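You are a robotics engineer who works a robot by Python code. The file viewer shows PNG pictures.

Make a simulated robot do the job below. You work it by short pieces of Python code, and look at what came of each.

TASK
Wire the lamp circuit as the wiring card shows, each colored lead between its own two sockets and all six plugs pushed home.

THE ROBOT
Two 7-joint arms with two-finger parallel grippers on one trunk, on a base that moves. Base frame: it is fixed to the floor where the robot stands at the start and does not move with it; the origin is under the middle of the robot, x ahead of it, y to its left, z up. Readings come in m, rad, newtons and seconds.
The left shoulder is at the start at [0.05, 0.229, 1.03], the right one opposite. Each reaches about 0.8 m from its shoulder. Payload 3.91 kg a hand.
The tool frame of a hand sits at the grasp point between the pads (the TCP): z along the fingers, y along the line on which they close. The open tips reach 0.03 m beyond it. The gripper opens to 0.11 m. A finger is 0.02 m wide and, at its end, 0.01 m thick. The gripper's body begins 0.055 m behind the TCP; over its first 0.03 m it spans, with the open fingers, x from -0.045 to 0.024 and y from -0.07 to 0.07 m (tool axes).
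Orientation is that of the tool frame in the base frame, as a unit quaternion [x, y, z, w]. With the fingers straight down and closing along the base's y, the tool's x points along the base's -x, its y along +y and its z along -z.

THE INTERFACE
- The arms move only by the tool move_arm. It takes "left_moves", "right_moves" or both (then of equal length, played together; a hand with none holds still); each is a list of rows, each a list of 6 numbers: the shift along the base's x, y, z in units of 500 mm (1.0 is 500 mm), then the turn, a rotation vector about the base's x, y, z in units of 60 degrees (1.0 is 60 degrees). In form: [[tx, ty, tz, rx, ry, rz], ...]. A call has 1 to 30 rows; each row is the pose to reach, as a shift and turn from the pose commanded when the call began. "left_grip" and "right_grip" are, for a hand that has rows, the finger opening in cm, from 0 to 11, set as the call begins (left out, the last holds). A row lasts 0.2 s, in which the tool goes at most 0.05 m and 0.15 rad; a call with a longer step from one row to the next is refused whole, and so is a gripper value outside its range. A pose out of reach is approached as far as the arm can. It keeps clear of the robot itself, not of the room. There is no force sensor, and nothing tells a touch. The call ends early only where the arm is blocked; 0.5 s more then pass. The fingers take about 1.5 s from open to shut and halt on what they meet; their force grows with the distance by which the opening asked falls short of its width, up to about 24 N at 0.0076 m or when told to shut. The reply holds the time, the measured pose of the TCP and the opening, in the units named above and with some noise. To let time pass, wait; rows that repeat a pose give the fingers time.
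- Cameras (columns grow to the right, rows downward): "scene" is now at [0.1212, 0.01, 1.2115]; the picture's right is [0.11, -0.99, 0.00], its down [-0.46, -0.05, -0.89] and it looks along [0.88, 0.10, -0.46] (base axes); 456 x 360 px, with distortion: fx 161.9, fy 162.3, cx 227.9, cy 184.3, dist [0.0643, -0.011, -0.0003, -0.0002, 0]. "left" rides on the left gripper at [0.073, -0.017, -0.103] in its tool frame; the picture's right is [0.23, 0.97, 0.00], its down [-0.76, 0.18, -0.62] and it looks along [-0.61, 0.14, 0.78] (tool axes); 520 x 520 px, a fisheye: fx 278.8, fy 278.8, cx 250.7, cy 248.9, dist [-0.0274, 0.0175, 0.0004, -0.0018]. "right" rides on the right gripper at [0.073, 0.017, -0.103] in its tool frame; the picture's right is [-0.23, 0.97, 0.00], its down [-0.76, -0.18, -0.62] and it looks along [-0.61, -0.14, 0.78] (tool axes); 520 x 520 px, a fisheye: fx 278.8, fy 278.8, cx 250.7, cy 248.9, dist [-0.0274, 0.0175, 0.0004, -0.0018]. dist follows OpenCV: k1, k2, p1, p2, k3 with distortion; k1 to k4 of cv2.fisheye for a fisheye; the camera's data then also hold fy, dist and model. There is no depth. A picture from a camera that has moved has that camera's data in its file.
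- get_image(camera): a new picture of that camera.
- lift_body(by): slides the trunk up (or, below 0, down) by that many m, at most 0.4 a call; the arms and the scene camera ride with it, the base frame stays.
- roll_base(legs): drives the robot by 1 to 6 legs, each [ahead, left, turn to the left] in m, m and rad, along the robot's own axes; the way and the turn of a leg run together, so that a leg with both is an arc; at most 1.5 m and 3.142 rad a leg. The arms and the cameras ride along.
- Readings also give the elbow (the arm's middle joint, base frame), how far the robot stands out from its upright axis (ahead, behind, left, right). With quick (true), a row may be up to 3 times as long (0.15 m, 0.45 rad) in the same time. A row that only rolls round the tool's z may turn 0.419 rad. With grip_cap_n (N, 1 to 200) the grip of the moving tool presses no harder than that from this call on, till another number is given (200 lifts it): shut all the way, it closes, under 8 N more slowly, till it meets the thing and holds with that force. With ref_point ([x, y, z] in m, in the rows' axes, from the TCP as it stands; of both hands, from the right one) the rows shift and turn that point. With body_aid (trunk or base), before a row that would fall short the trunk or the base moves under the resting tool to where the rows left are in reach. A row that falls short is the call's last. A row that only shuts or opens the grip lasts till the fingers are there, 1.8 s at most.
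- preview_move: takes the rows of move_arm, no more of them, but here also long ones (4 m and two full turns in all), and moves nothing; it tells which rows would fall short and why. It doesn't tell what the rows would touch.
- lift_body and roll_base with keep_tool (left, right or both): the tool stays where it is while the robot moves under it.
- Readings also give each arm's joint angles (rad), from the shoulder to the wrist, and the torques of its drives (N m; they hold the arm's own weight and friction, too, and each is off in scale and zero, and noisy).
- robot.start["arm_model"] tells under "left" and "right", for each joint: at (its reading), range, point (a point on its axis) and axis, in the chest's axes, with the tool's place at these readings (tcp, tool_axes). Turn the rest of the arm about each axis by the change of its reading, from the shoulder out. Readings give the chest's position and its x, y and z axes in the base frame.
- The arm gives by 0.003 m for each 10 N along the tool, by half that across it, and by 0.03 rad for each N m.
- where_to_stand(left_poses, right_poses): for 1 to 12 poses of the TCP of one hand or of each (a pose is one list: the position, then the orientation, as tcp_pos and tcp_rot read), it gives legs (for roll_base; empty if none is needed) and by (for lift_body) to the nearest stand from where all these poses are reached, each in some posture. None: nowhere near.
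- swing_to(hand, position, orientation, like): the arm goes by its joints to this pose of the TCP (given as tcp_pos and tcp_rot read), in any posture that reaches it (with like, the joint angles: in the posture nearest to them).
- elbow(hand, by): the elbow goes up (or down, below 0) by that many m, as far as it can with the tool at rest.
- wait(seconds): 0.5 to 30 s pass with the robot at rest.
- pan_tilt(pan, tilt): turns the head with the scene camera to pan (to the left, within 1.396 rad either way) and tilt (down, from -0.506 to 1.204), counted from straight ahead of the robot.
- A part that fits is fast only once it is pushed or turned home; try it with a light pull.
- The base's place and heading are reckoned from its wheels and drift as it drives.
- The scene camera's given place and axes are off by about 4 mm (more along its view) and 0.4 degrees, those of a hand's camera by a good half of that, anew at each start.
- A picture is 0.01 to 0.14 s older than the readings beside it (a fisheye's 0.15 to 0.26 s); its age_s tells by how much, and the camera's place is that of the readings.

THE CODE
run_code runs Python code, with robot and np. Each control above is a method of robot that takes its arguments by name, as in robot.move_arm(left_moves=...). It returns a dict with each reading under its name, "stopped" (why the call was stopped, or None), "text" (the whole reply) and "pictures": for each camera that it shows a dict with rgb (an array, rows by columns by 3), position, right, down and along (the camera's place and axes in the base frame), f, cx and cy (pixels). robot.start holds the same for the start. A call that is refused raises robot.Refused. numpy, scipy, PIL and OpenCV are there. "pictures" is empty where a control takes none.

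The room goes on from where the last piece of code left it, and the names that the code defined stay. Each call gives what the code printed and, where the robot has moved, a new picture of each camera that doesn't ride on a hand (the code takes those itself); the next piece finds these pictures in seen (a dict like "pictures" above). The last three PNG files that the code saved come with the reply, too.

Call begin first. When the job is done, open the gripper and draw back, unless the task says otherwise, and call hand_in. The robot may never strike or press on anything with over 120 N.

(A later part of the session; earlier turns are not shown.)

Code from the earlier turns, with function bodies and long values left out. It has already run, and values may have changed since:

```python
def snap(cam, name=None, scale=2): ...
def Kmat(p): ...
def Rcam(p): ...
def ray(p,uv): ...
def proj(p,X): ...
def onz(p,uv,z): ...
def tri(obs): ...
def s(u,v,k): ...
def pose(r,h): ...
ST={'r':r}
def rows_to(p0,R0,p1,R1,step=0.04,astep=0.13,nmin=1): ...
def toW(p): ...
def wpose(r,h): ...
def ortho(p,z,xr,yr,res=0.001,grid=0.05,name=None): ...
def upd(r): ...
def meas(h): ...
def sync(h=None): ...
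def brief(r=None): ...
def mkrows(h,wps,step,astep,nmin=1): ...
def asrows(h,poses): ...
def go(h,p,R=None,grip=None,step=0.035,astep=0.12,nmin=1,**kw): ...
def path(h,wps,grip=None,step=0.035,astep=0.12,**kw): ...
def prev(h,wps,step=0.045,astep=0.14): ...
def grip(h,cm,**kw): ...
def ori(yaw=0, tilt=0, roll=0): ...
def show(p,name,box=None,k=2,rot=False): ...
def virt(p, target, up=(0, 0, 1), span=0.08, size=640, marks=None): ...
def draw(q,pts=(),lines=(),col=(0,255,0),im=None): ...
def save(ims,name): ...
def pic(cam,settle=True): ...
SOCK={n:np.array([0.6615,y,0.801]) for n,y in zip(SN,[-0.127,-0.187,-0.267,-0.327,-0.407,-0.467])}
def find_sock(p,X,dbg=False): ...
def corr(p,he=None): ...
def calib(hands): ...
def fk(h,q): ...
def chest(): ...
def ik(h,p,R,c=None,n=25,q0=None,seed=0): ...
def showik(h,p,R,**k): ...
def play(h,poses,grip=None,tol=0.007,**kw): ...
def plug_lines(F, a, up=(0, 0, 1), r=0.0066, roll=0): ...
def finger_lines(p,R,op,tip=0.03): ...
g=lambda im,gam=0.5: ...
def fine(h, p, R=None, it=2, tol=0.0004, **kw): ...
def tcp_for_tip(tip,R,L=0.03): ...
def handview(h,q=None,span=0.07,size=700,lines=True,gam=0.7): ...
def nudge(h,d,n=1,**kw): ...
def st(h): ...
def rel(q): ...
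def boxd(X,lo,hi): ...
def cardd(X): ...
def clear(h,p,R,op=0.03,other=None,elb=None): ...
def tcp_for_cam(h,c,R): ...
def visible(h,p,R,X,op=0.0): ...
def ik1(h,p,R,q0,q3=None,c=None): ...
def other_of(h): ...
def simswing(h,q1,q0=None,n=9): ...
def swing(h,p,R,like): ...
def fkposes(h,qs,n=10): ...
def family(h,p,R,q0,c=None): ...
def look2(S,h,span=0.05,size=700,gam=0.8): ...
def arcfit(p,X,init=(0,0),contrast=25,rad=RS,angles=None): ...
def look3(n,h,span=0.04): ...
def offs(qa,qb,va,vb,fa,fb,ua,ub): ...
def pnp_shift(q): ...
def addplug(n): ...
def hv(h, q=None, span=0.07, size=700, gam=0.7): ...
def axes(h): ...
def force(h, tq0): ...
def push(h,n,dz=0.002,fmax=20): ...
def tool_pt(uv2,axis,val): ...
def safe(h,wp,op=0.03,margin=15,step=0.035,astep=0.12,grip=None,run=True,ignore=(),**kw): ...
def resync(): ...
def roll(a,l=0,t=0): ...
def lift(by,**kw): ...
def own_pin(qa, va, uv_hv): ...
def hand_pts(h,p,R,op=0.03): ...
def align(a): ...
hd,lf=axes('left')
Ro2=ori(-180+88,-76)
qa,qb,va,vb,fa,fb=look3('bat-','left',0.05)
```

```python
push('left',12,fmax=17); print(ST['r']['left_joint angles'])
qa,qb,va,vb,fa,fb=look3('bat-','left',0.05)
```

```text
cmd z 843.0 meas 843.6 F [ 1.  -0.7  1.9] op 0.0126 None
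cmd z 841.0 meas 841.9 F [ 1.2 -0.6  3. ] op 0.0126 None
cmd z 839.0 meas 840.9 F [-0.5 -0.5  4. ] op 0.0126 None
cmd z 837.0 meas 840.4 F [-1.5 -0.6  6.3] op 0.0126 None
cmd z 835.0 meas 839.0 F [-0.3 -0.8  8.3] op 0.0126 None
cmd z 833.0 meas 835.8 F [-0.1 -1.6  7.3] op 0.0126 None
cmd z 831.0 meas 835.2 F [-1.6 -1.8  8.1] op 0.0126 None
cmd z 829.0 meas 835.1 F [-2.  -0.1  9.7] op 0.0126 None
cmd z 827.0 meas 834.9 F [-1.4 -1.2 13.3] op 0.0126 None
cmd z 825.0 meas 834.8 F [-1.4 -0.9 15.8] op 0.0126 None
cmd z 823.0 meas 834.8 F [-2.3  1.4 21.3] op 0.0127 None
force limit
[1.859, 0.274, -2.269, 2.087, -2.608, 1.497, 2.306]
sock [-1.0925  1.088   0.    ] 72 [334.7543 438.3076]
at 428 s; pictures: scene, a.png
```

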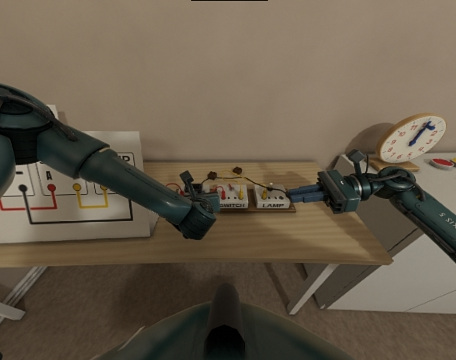

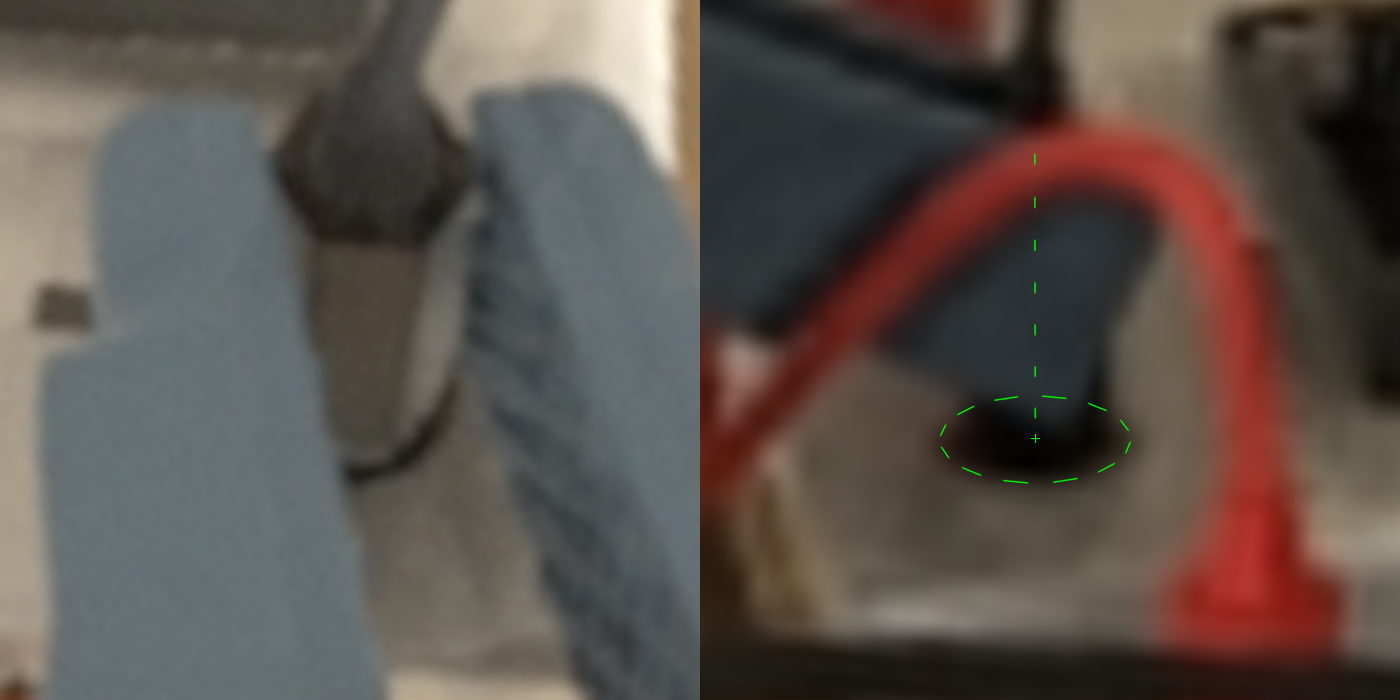

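```python
nudge('left',[0,0,0.010],3,tol=0.03)
grip('left',2.3); st('left')
nudge('left',-0.05*hd+[0,0,0.03],5); addplug('bat-')
ql=corr(pic('left')); show(ql,'a.png')
safe('left',[((0.55,-0.21,0.98),ori(180+5,-55)),((0.55,-0.22,1.06),ori(180-25,-50))],op=0.03,ignore=('red',))
RP=ori(-90,-35); tipP=np.array([0.785,-0.51,0.7665]); Rg=ori(-90,30)
print(clear('right',tcp_for_tip(tipP,RP),RP,0.03),clear('right',tcp_for_tip(tipP+[0,-0.008,0],Rg),Rg,0.03))
Rm=ori(-95,-60)
safe('right',[(tcp_for_tip((0.66,-0.50,0.93),Rm),Rm),(tcp_for_tip((0.71,-0.50,0.92),ori(-95,-45)),ori(-95,-45))],op=0.014,step=0.015)
brief()
ql=corr(pic('left')); show(ql,'b.png')
```

```text
left meas [ 634.3 -187.7  833.2] err [0.7 2.1 0.2] [-0.001  0.001 -0.001] op 0.0225 tq [12.66, 0.42, 4.98, -1.08, -0.56, 0.66, -0.44]
left every row is in reach {'red': 13, 'plug bat-': 45, 'yellow': 49, 'plug swA': 57}
{'table': 3, 'board': 11, 'mods': 30, 'bulb': 72} {'yellow': -21, 'table': 3, 'bulb': 8, 'board': 11}
right every row is in reach {'yellow': 63, 'plug lA': 74, 'mods': 93, 'bulb': 95}
left p [ 0.5523 -0.221   1.0583] z [ 0.6935 -0.3283 -0.6413] x [ 0.5811 -0.2712  0.7673] op 0.0225 elb [0.3775 0.1402 1.1933] q [2.285, 0.735, -1.73, 2.295, -1.789, 1.114, 1.285] err [ 2.3 -1.  -1.7] [-0.003 -0.001 -0.004]
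right p [ 0.706  -0.5213  0.9415] z [ 0.0631  0.703  -0.7084] x [0.0608 0.7058 0.7058] op 0.0128 elb [ 0.4219 -0.7084  0.9593] q [1.171, 0.74, -0.702, 1.243, -1.356, 1.639, -1.028] err [-2.1 -0.1  0.3] [-0.002 -0.002 -0.   ]
chest [ 0.144  -0.2844  1.0384] t 435.9 stopped None
at 436 s; pictures: scene, a.png, b.png
```

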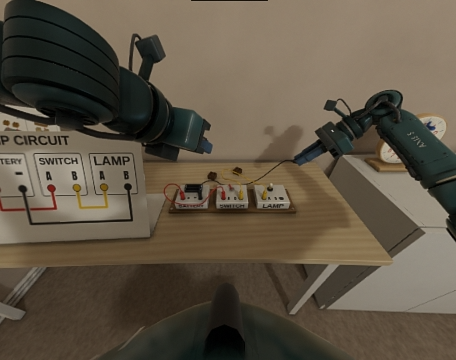

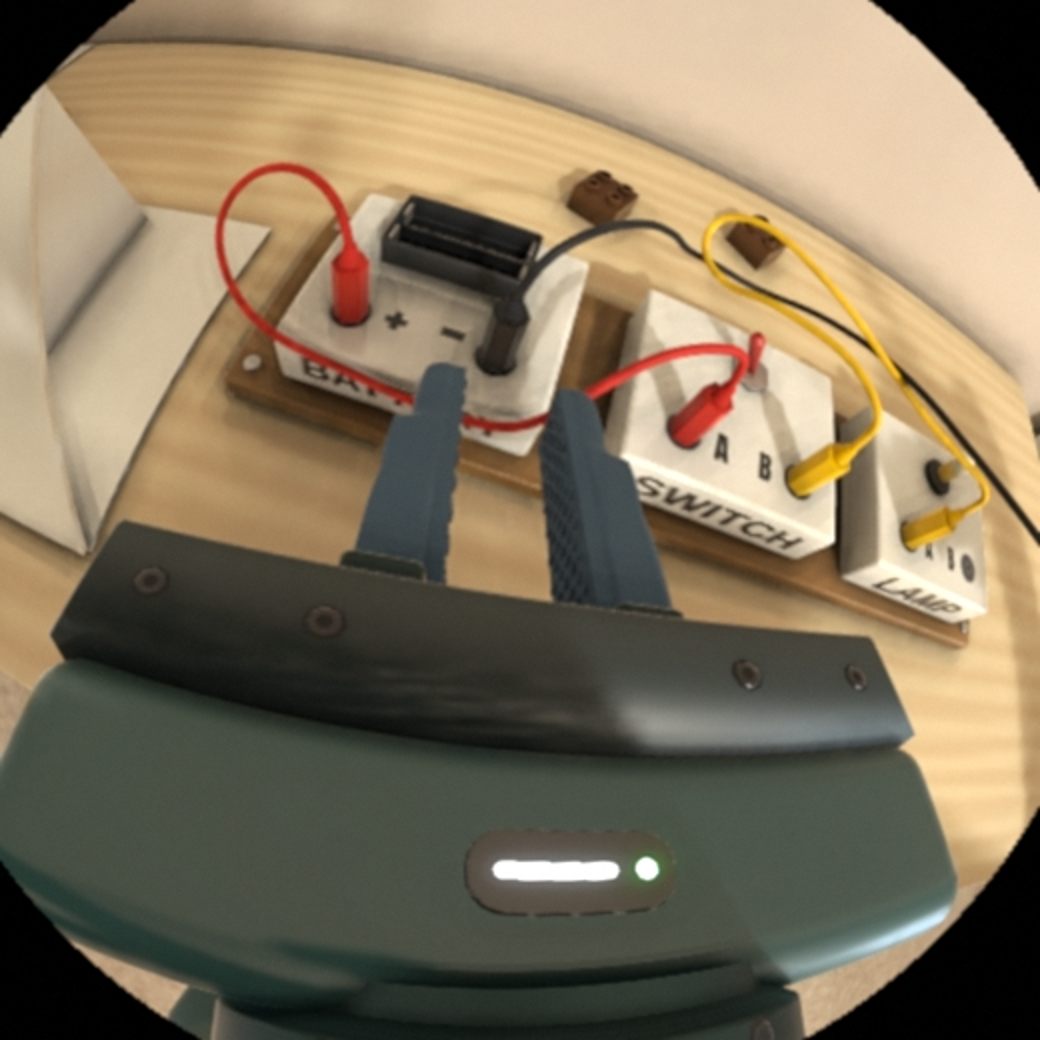

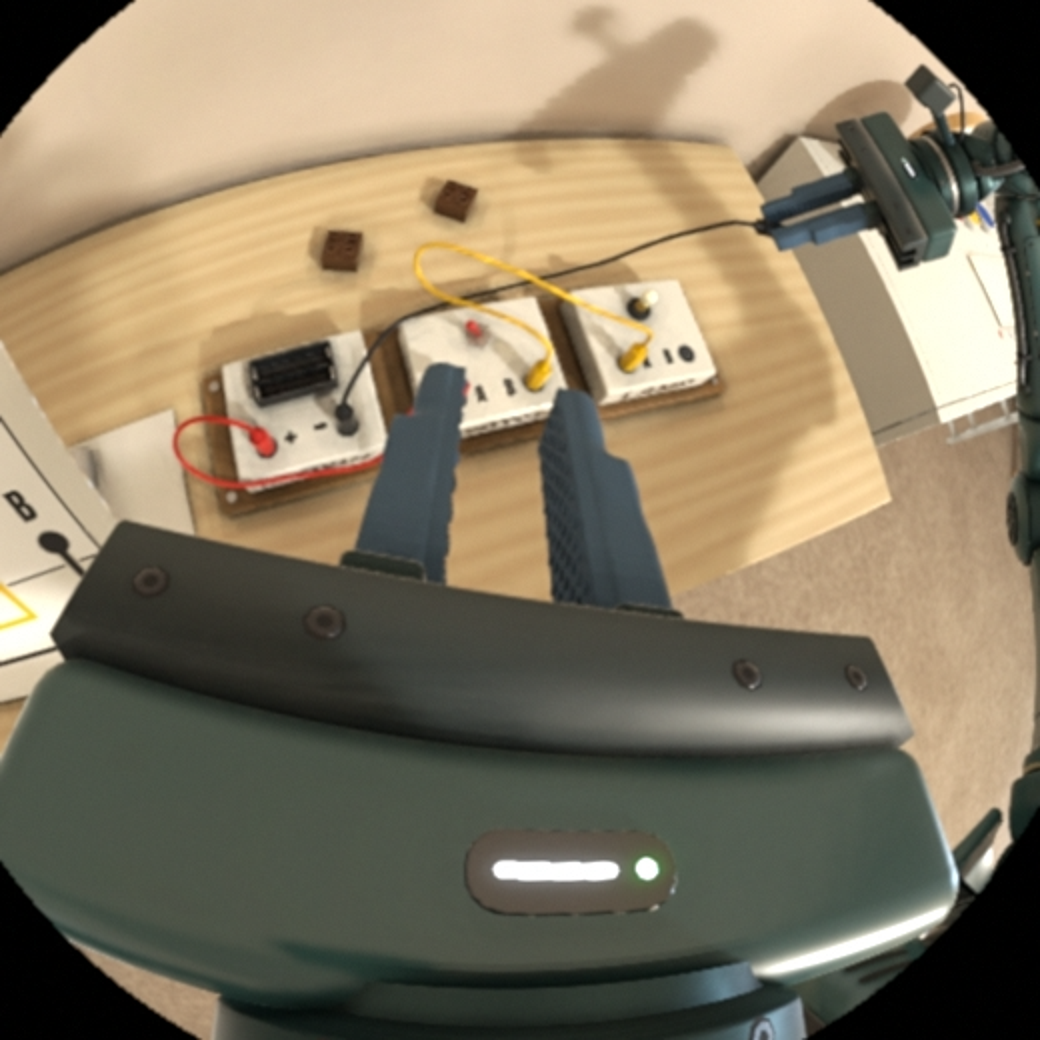

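```python
roll(0.07)
tipP=np.array([0.795,-0.53,0.7665])
print(clear('right',tcp_for_tip(tipP,RP),RP,0.03),clear('right',tcp_for_tip(tipP+[0,-0.008,0],Rg),Rg,0.03))
ok=safe('right',[(tcp_for_tip(tipP+[0,0.01,0.09],RP),RP),(tcp_for_tip(tipP+[0,0,0.02],RP),RP)],op=0.014,step=0.015,margin=10)
brief()
ql=corr(pic('left')); show(ql,'b.png'); qr=corr(pic('right',False)); show(qr,'a.png')
```

```text
roll None [0.2973, -0.1974, 0.346]
{'table': 3, 'board': 22, 'mods': 49, 'bulb': 94} {'yellow': -1, 'table': 3, 'board': 21, 'bulb': 28}
right every row is in reach {'table': 23, 'board': 36, 'mods': 55, 'yellow': 88}
left p [ 0.6244 -0.2191  1.0598] z [ 0.6943 -0.3268 -0.6412] x [ 0.5826 -0.2679  0.7673] op 0.0225 elb [0.4486 0.1407 1.1946] q [2.285, 0.735, -1.73, 2.293, -1.789, 1.112, 1.285] err [-0.3 -0.2 -0.5] [0. 0. 0.]
right p [ 0.7932 -0.5453  0.8132] z [-0.0017  0.5732 -0.8194] x [-0.0067  0.8194  0.5732] op 0.0128 elb [ 0.4971 -0.6938  0.9322] q [1.086, 0.682, -0.834, 1.045, -1.503, 1.583, -1.337] err [-1.8  2.   2.1] [-0.    -0.002  0.006]
chest [ 0.2172 -0.2838  1.0374] t 441.1 stopped None
at 442 s; pictures: scene, b.png, a.png
```

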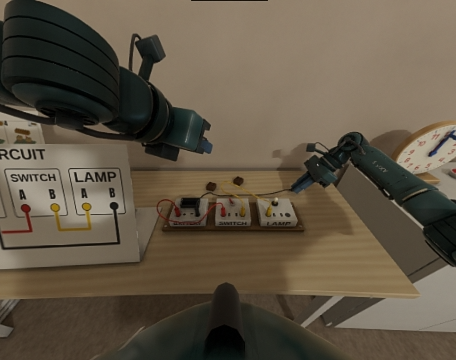

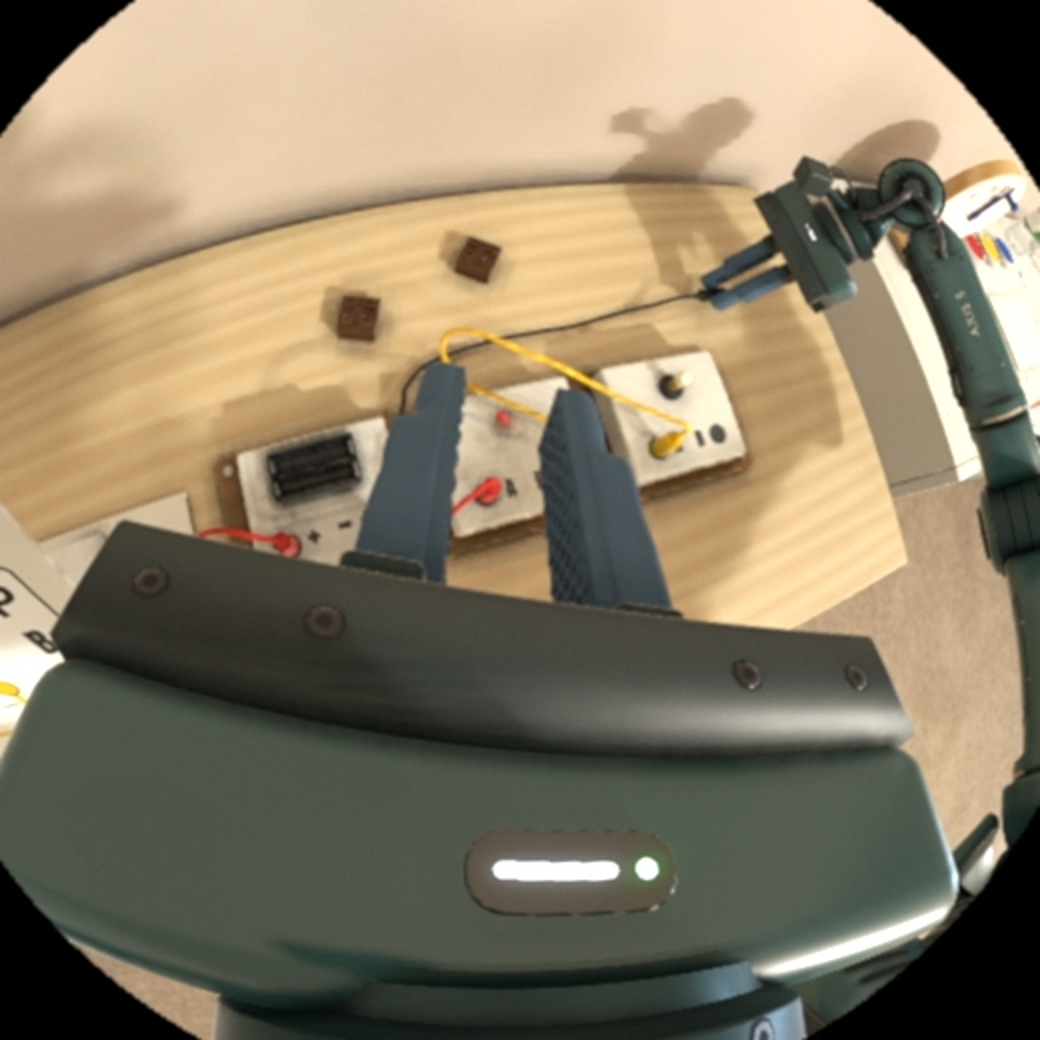

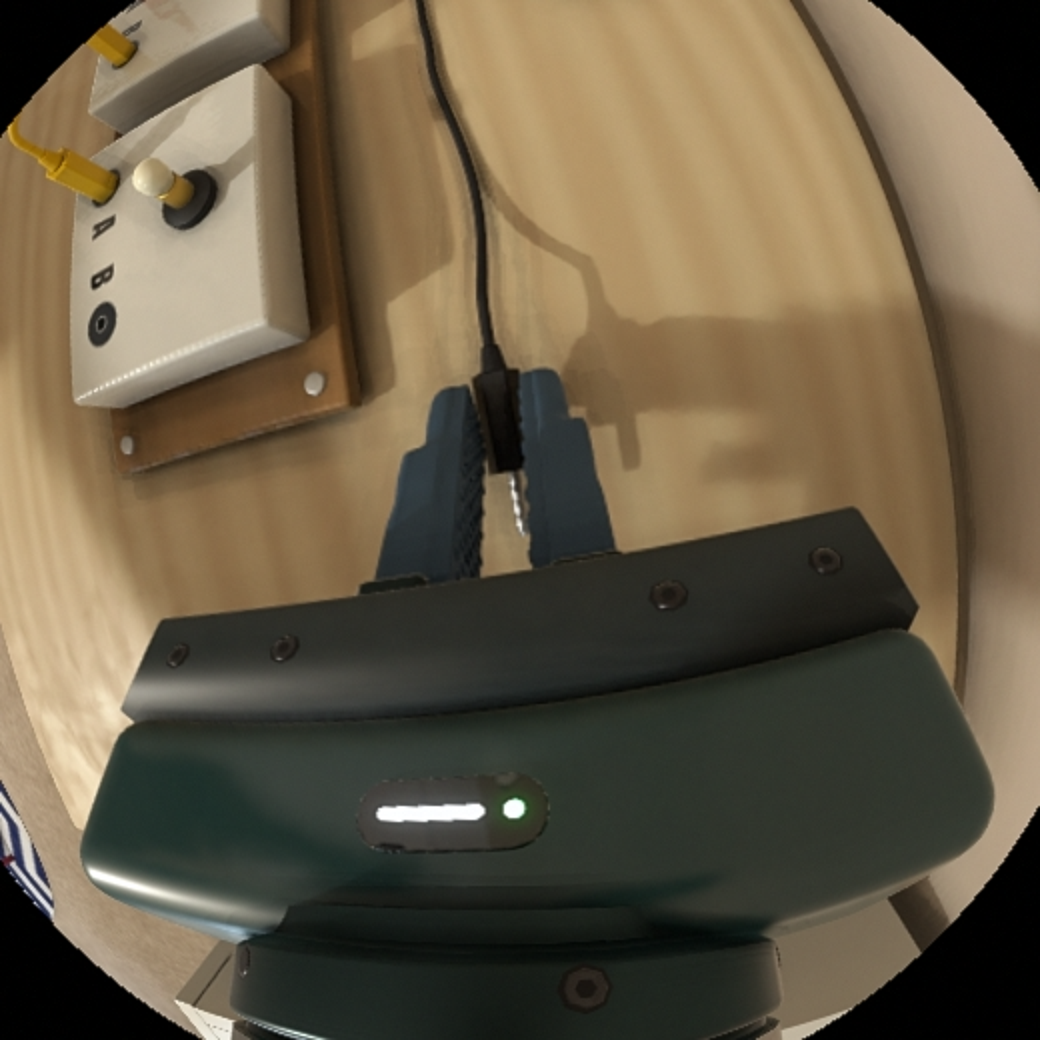

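```python
go('right',tcp_for_tip(tipP+[0,0,-0.001],RP),RP,step=0.004); st('right')
grip('right',3.2); st('right')
nudge('right',(0,0,0.03),3)
qt=corr(pic('right')); ortho(qt,0.765,(0.76,0.83),(-0.59,-0.49),0.00014,0.01,'a.png')
ok=safe('right',[(tcp_for_tip(tipP+[0,-0.008,0.04],Rg),Rg)],op=0.03,ignore=('yellow',))
brief()
q=corr(pic('right')); ortho(q,0.765,(0.76,0.83),(-0.59,-0.49),0.00014,0.01,'b.png'); show(q,'c.png')
```

```text
right meas [ 793.3 -546.3  790.5] err [-1.7  0.9  0.4] [0.    0.001 0.005] op 0.0128 tq [13.13, 2.89, 5.35, 2.64, 0.62, -0.29, 0.02]
right meas [ 793.2 -546.2  790.5] err [-1.8  1.   0.4] [0.    0.001 0.005] op 0.0318 tq [13.53, 3.37, 5.5, 2.38, 0.62, -0.21, 0.01]
right every row is in reach {'yellow': 9, 'table': 32, 'board': 35, 'mods': 45}
left p [ 0.6245 -0.2191  1.0598] z [ 0.6943 -0.3268 -0.6412] x [ 0.5826 -0.2679  0.7673] op 0.0225 elb [0.4501 0.1411 1.1967] q [2.283, 0.735, -1.731, 2.297, -1.794, 1.112, 1.288] err [-0.2 -0.2 -0.5] [0. 0. 0.]
right p [ 0.7943 -0.5233  0.8304] z [-0.0028 -0.4973 -0.8676] x [-0.0006  0.8676 -0.4973] op 0.0318 elb [ 0.5609 -0.6157  1.0069] q [1.443, 0.412, -1.487, 1.147, -2.087, 1.895, -0.894] err [-0.7 -0.3 -2.1] [ 0.003  0.003 -0.001]
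chest [ 0.2168 -0.2834  1.0398] t 448.8 stopped None
at 449 s; pictures: scene, a.png, b.png, c.png
```

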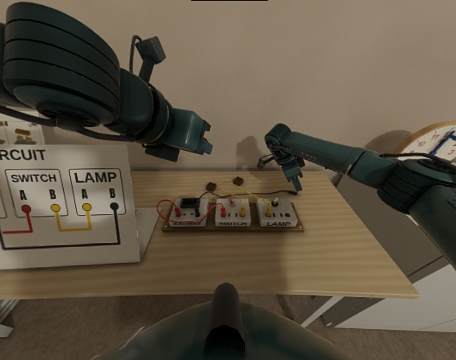

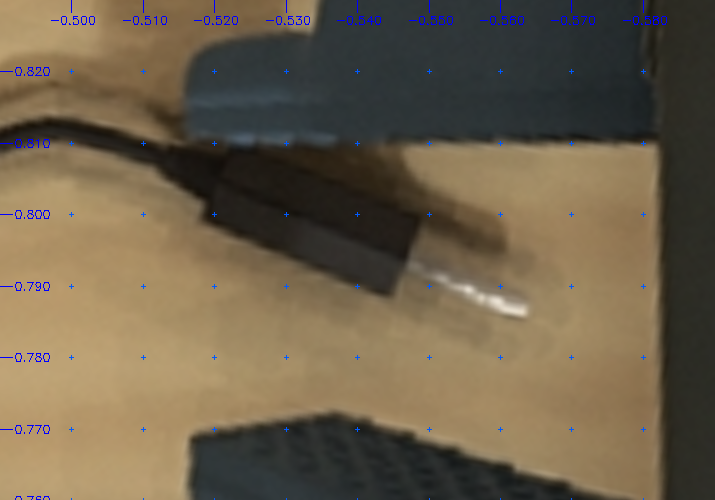

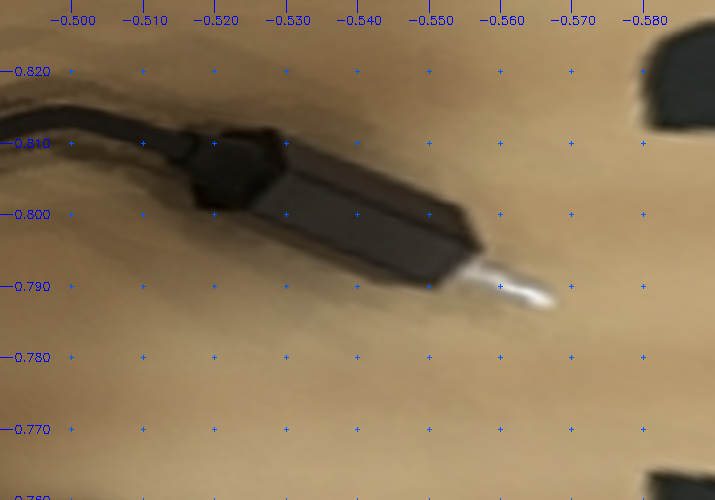

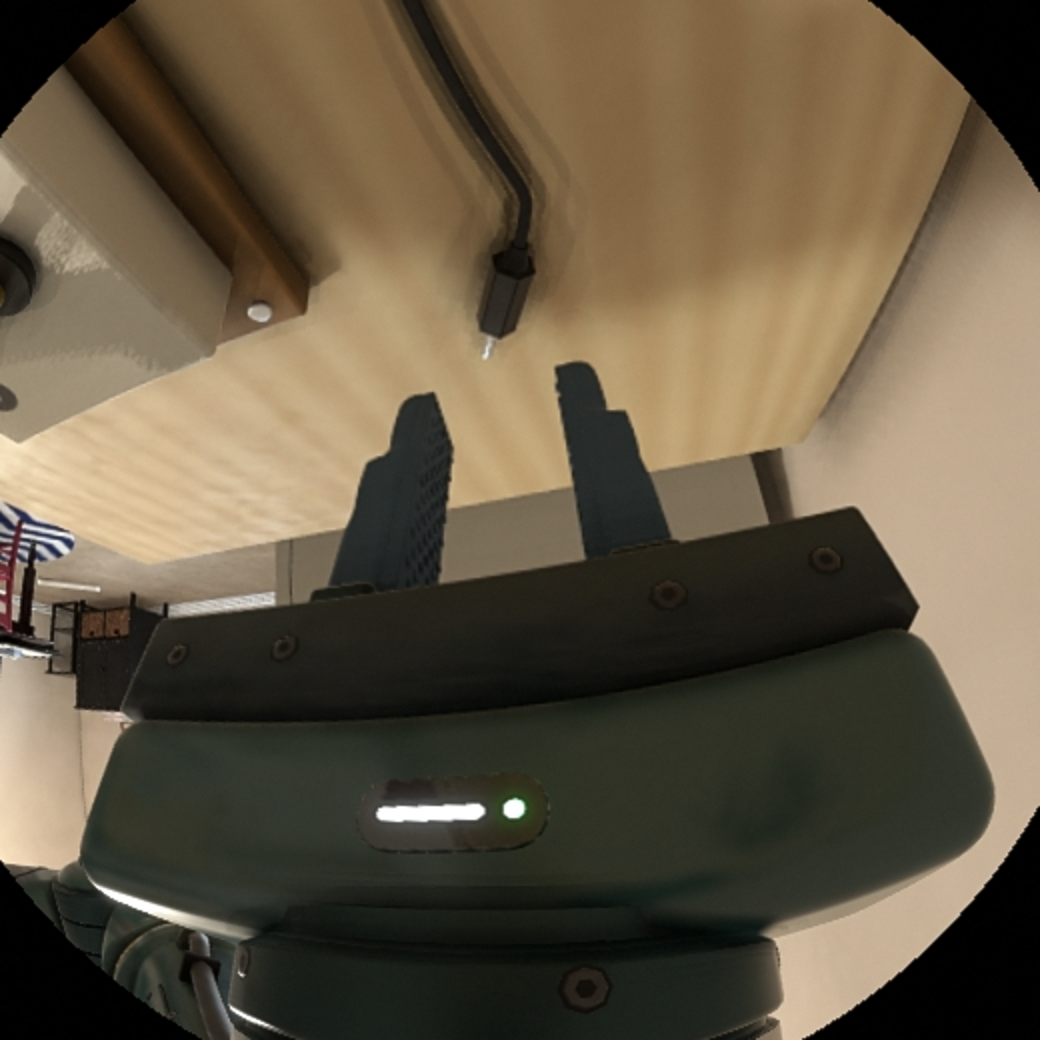

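```python
print(brief())
```

```text
left p [ 0.6244 -0.219   1.0598] z [ 0.6943 -0.3268 -0.6412] x [ 0.5826 -0.2679  0.7673] op 0.0225 elb [0.447  0.1396 1.1992] q [2.283, 0.735, -1.731, 2.297, -1.794, 1.112, 1.288] err [-0.3 -0.1 -0.5] [0. 0. 0.]
right p [ 0.7942 -0.523   0.8305] z [-0.0001 -0.4977 -0.8674] x [ 0.0002  0.8674 -0.4977] op 0.0318 elb [ 0.5609 -0.6157  1.0069] q [1.443, 0.412, -1.487, 1.147, -2.087, 1.894, -0.894] err [-0.8 -0.  -2. ] [ 0.003  0.    -0.   ]
chest [ 0.2168 -0.2834  1.0399] t 449.3 stopped None
None
at 449 s; pictures: none, as the robot has not moved
```

```python
q,v=hv('right')
o=ortho(q,0.765,(0.76,0.84),(-0.58,-0.49),0.0002,0.01,'b.png') 
save([v['rgb']],'a.png')
for yaw in (-100,-105,-113):
    for tilt in (30,35,40,25):
        R=ori(yaw,tilt)
        print(yaw,tilt,prev('right',[(tcp_for_tip((0.800,-0.533,0.80),R),R),(tcp_for_tip((0.800,-0.533,0.7655),R),R)]))
```

```text
-100 30 every row is in reach
-100 35 every row is in reach
-100 40 every row is in reach
-100 25 every row is in reach
-105 30 every row is in reach
-105 35 every row is in reach
-105 40 every row is in reach
-105 25 every row is in reach
-113 30 every row is in reach
-113 35 every row is in reach
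-113 40 every row is in reach
-113 25 every row is in reach
at 450 s; pictures: scene, b.png, a.png
```

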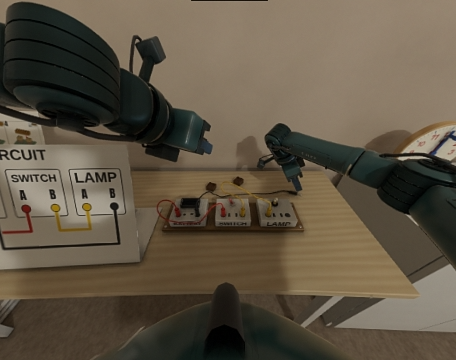

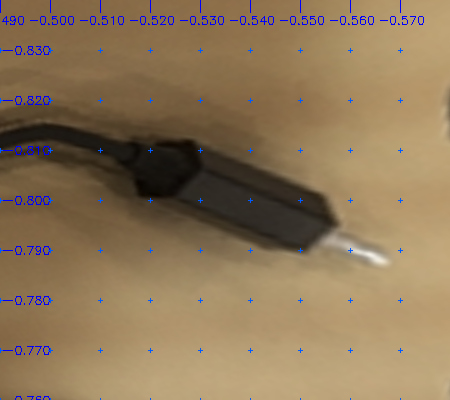

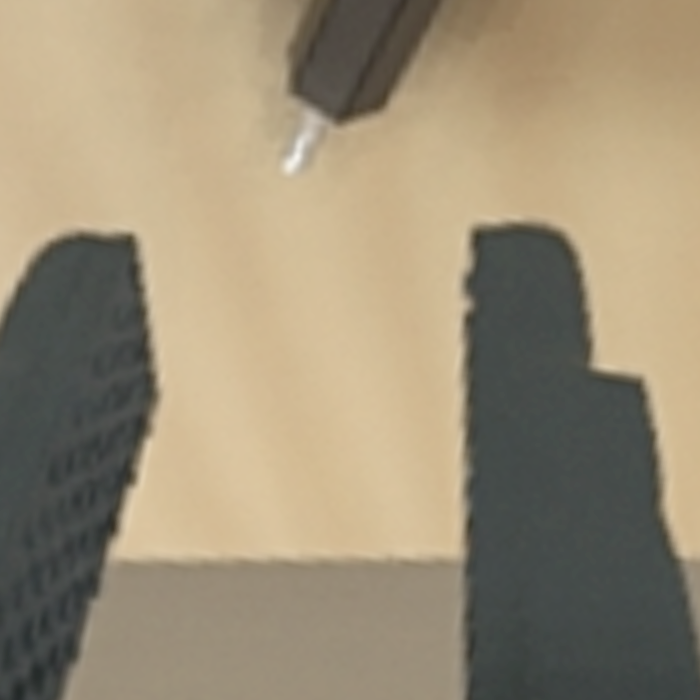

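```python
R=ori(-112,30)
safe('right',[(tcp_for_tip((0.801,-0.536,0.80),R),R),(tcp_for_tip((0.801,-0.536,0.783),R),R)],op=0.032,margin=3)
brief()
q,v=hv('right')
o=ortho(q,0.765,(0.76,0.84),(-0.58,-0.49),0.0002,0.01,'b.png') 
save([v['rgb']],'a.png')
```

```text
right every row is in reach {'yellow': 17, 'table': 20, 'board': 32, 'mods': 45}
left p [ 0.6243 -0.219   1.0598] z [ 0.6943 -0.3268 -0.6412] x [ 0.5826 -0.2679  0.7673] op 0.0225 elb [0.4523 0.1395 1.1957] q [2.279, 0.735, -1.731, 2.297, -1.794, 1.114, 1.288] err [-0.4 -0.1 -0.5] [0. 0. 0.]
right p [ 0.8069 -0.5242  0.8085] z [-0.1894 -0.4603 -0.8673] x [ 0.3186  0.8067 -0.4977] op 0.0318 elb [ 0.5741 -0.5677  1.0093] q [1.454, 0.248, -1.571, 0.754, -1.955, 1.88, -0.709] err [ 0.2 -2.1 -0.5] [0.005 0.005 0.004]
chest [ 0.2167 -0.2834  1.0401] t 451.3 stopped None
at 452 s; pictures: scene, b.png, a.png
```

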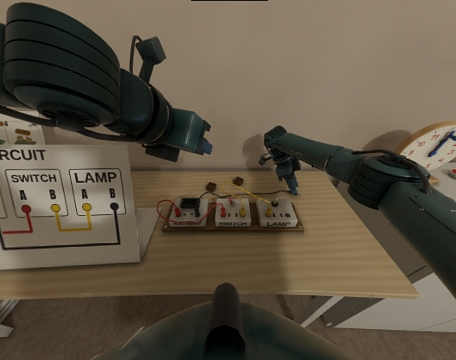

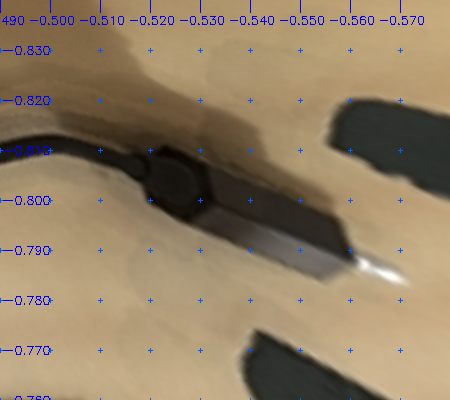

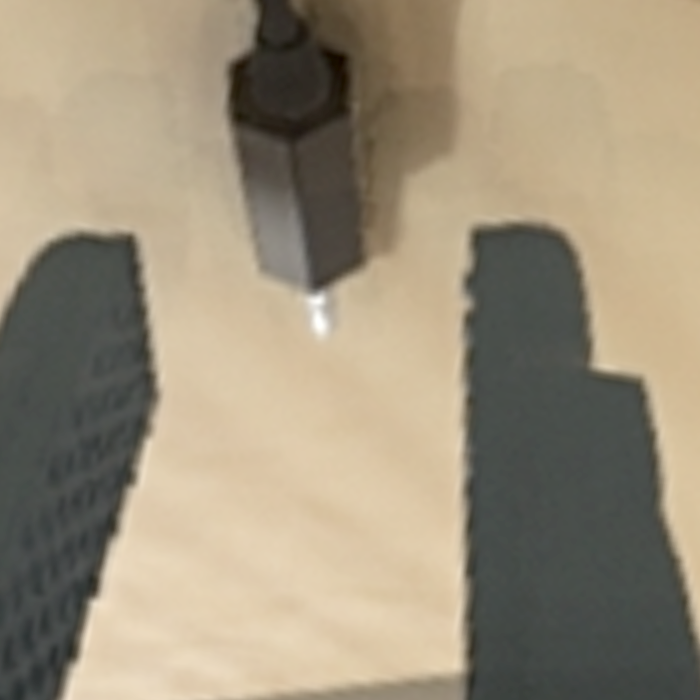

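```python
q1=q
hd,lf=axes('right')
nudge('right',np.array([0,0,-0.010])-0.003*hd,3)
brief()
q,v=hv('right')
o=ortho(q,0.765,(0.76,0.84),(-0.58,-0.49),0.0002,0.01,'b.png') 
save([v['rgb']],'a.png')
```

```text
left p [ 0.6244 -0.2191  1.0598] z [ 0.6943 -0.3268 -0.6412] x [ 0.5826 -0.2679  0.7673] op 0.0225 elb [0.4523 0.1395 1.1957] q [2.279, 0.735, -1.731, 2.297, -1.794, 1.114, 1.288] err [-0.3 -0.2 -0.5] [0. 0. 0.]
right p [ 0.8076 -0.5209  0.7987] z [-0.1894 -0.4603 -0.8673] x [ 0.3186  0.8067 -0.4977] op 0.0318 elb [ 0.5715 -0.5605  0.9979] q [1.44, 0.229, -1.576, 0.726, -1.958, 1.861, -0.712] err [-0.2 -1.6 -0.3] [0.005 0.005 0.004]
chest [ 0.2168 -0.2834  1.0401] t 453.3 stopped None
at 454 s; pictures: scene, b.png, a.png
```

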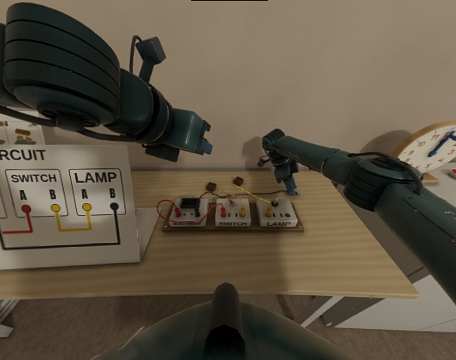

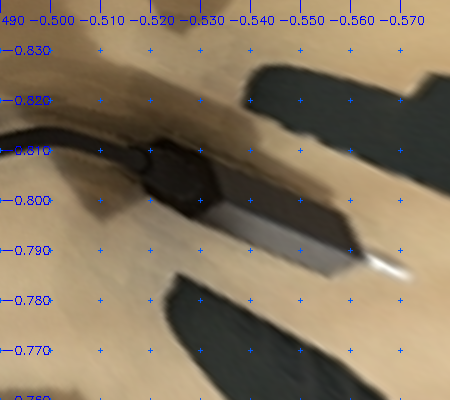

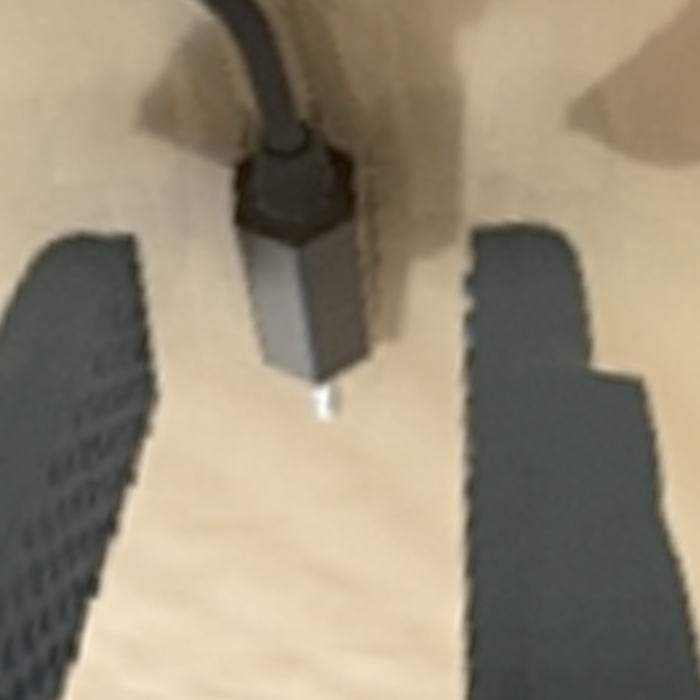

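```python
nudge('right',np.array([0,0,-0.007])+0.001*hd,3)
brief()
q,v=hv('right')
save([v['rgb']],'a.png')
```

```text
left p [ 0.6245 -0.219   1.0598] z [ 0.6943 -0.3268 -0.6412] x [ 0.5826 -0.2679  0.7673] op 0.0225 elb [0.4523 0.1395 1.1957] q [2.279, 0.735, -1.731, 2.297, -1.794, 1.114, 1.288] err [-0.2 -0.1 -0.5] [0. 0. 0.]
right p [ 0.8076 -0.5219  0.7904] z [-0.1894 -0.4603 -0.8673] x [ 0.3186  0.8067 -0.4977] op 0.0318 elb [ 0.574  -0.5569  0.9962] q [1.429, 0.22, -1.58, 0.703, -1.962, 1.843, -0.721] err [ 0.2 -1.6 -1.6] [0.005 0.005 0.004]
chest [ 0.2168 -0.2833  1.0401] t 454.7 stopped None
at 455 s; pictures: scene, a.png
```

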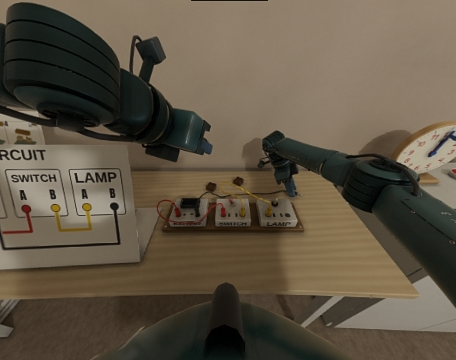

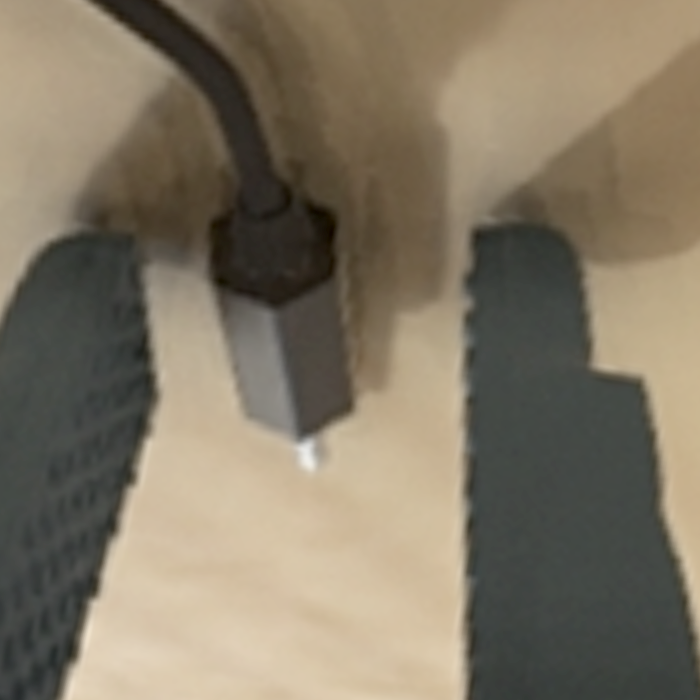

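```python
nudge('right',-0.0025*lf,2)
grip('right',0)
brief()
q,v=hv('right')
save([v['rgb']],'a.png')
```

```text
left p [ 0.6244 -0.2191  1.0598] z [ 0.6943 -0.3268 -0.6412] x [ 0.5826 -0.2679  0.7673] op 0.0225 elb [0.4523 0.1395 1.1957] q [2.279, 0.735, -1.731, 2.297, -1.794, 1.114, 1.288] err [-0.3 -0.2 -0.5] [0. 0. 0.]
right p [ 0.8038 -0.5199  0.7922] z [-0.1947 -0.4581 -0.8673] x [ 0.328   0.8029 -0.4977] op 0.0112 elb [ 0.5739 -0.5636  0.9954] q [1.428, 0.23, -1.576, 0.733, -1.958, 1.854, -0.695] err [-1.3 -0.6  0.2] [ 0.005  0.005 -0.007]
chest [ 0.2168 -0.2834  1.0401] t 456.7 stopped None
at 457 s; pictures: scene, a.png
```

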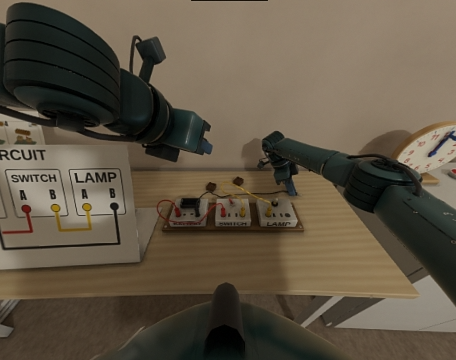

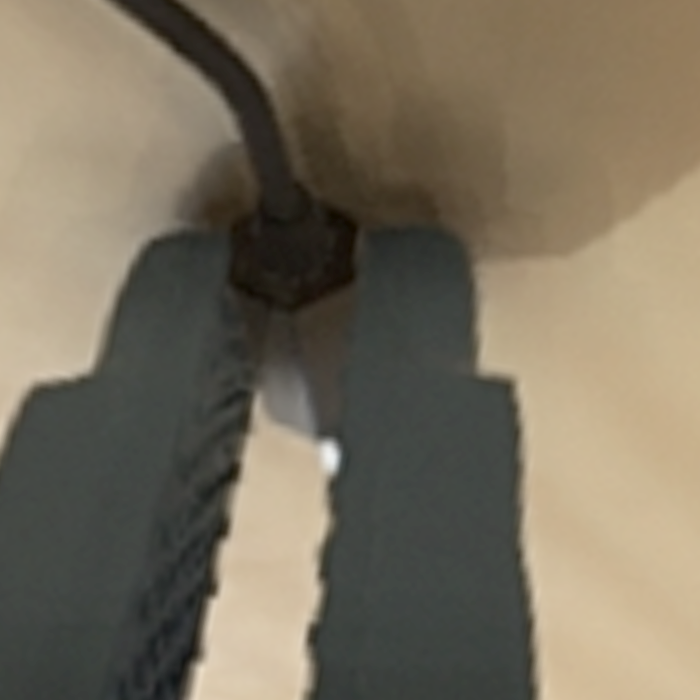

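```python
nudge('right',[0,0,0.02],3); nudge('right',[0,0.005,0.025],3)
brief()
q,v=hv('right')
save([v['rgb']],'a.png')
ql=corr(pic('left')); 
vl=virt(ql,np.array([0.76,-0.36,0.79]),up=np.array([0,0,1.]),span=0.5,size=900)
save([vl['rgb']],'b.png')
qs=corr(pic('scene')); vs=virt(qs,np.array([0.72,-0.33,0.80]),up=np.array([0,0,1.]),span=0.62,size=900)
save([vs['rgb']],'c.png')
```

```text
left p [ 0.6245 -0.2191  1.0598] z [ 0.6943 -0.3268 -0.6412] x [ 0.5826 -0.2679  0.7673] op 0.0225 elb [0.4523 0.1395 1.1957] q [2.279, 0.735, -1.731, 2.297, -1.794, 1.114, 1.288] err [-0.2 -0.2 -0.5] [0. 0. 0.]
right p [ 0.8053 -0.5155  0.8381] z [-0.1923 -0.4578 -0.868 ] x [ 0.3261  0.8044 -0.4965] op 0.0112 elb [ 0.5754 -0.5648  1.0176] q [1.501, 0.239, -1.56, 0.77, -1.934, 1.934, -0.696] err [ 0.3 -1.2  1.1] [ 0.006  0.004 -0.004]
chest [ 0.2168 -0.2834  1.0401] t 459.4 stopped None
at 461 s; pictures: scene, a.png, b.png, c.png
```

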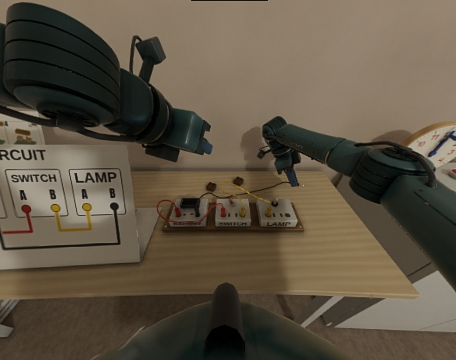

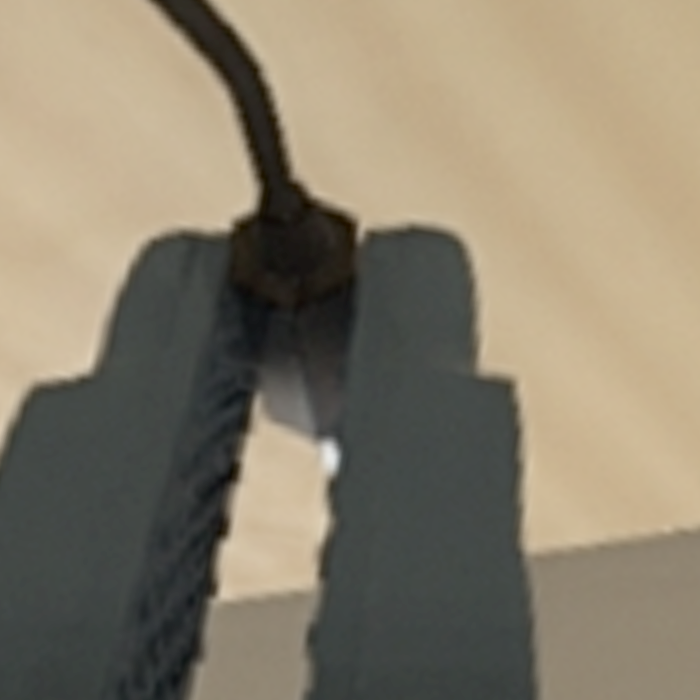

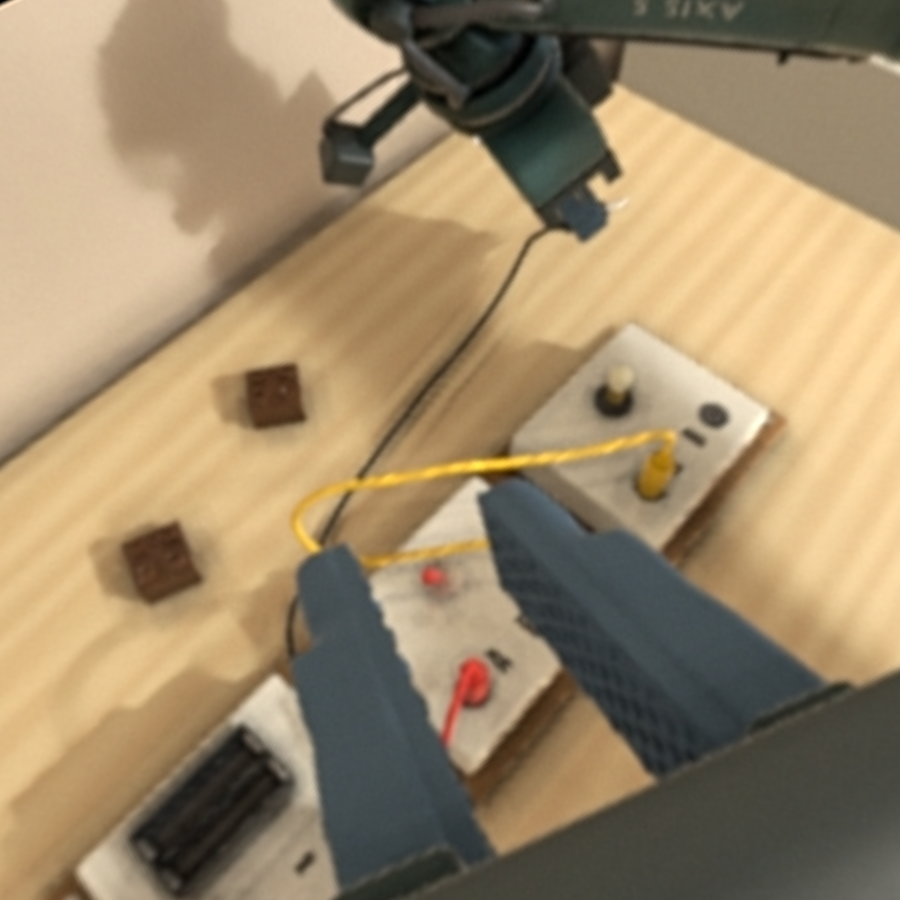

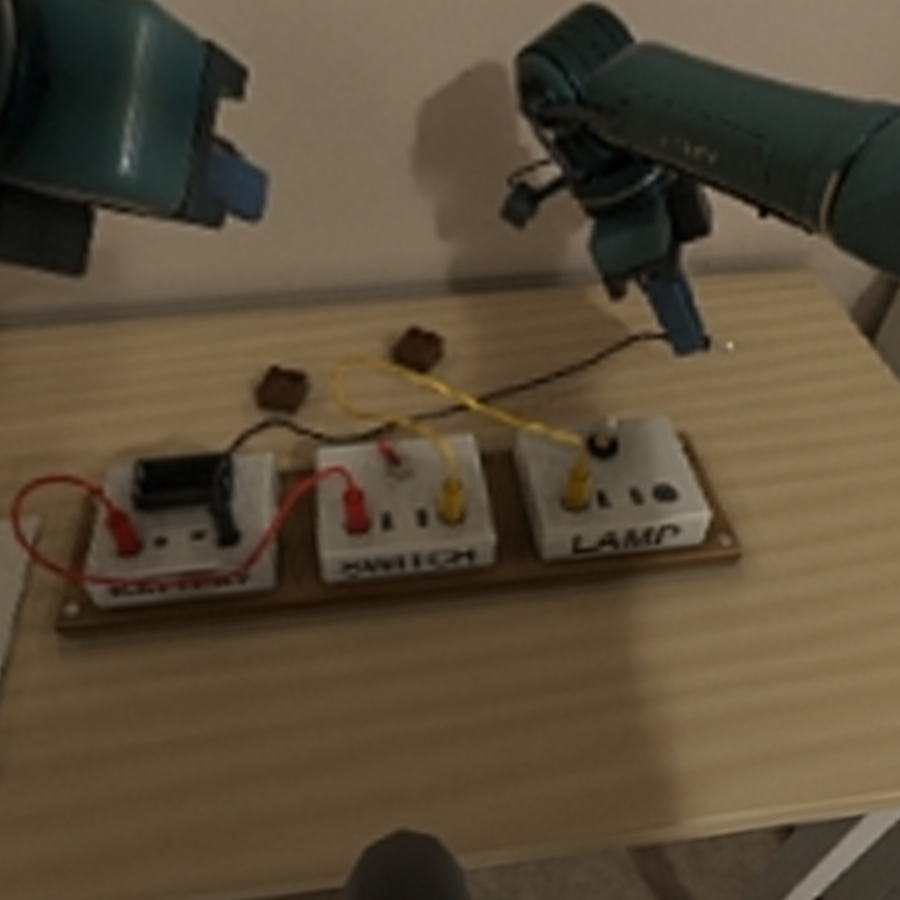

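```python
RR=ori(-130,-60)
Ra=ori(-105,0); Rb=ori(-115,-30)
wp=[(tcp_for_tip((0.775,-0.515,0.85),Ra),Ra),(tcp_for_tip((0.74,-0.505,0.875),Rb),Rb),(tcp_for_tip((0.70,-0.495,0.885),RR),RR),(tcp_for_tip(SOCK['lB']+[0,0,0.06],RR),RR)]
safe('right',wp,op=0.012,run=False)
for i in range(1,5): safe('right',wp[:i],op=0.012,run=False)
```

```text
right every row is in reach {'yellow': 38, 'plug lA': 42, 'bulb': 43, 'mods': 52}
right every row is in reach {'yellow': 38, 'mods': 52, 'board': 57, 'table': 58}
right every row is in reach {'yellow': 38, 'mods': 52, 'board': 57, 'table': 58}
right every row is in reach {'yellow': 38, 'mods': 52, 'board': 57, 'table': 58}
right every row is in reach {'yellow': 38, 'plug lA': 42, 'bulb': 43, 'mods': 52}
at 461 s; pictures: scene
```

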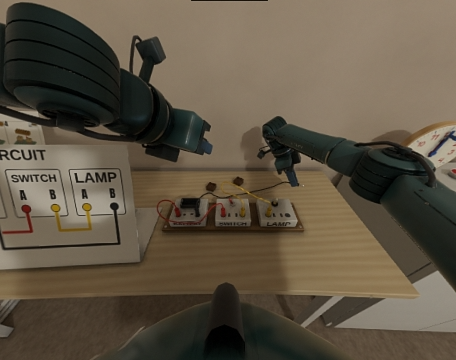

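```python
safe('right',wp[:2],op=0.012)
brief()
ql=corr(pic('left')); 
vl=virt(ql,np.array([0.76,-0.36,0.79]),up=np.array([0,0,1.]),span=0.5,size=900)
save([vl['rgb']],'b.png')
qs=corr(pic('scene')); vs=virt(qs,np.array([0.72,-0.33,0.80]),up=np.array([0,0,1.]),span=0.62,size=900)
save([vs['rgb']],'c.png')
```

```text
right every row is in reach {'yellow': 38, 'mods': 52, 'board': 57, 'table': 58}
left p [ 0.6245 -0.2189  1.0597] z [ 0.6924 -0.3279 -0.6427] x [ 0.5824 -0.2717  0.7661] op 0.0225 elb [0.4524 0.1424 1.1957] q [2.285, 0.737, -1.73, 2.293, -1.787, 1.112, 1.283] err [-0.2 -0.  -0.6] [ 0.002  0.001 -0.004]
right p [ 0.734  -0.5184  0.9018] z [ 0.2106  0.4554 -0.865 ] x [0.3662 0.7837 0.5017] op 0.0112 elb [ 0.4459 -0.7654  1.0027] q [1.325, 1.014, -1.152, 1.686, -1.428, 1.326, -0.496] err [0.3 0.1 0.8] [0.003 0.001 0.   ]
chest [ 0.2173 -0.2838  1.0384] t 463.3 stopped None
at 464 s; pictures: scene, b.png, c.png
```

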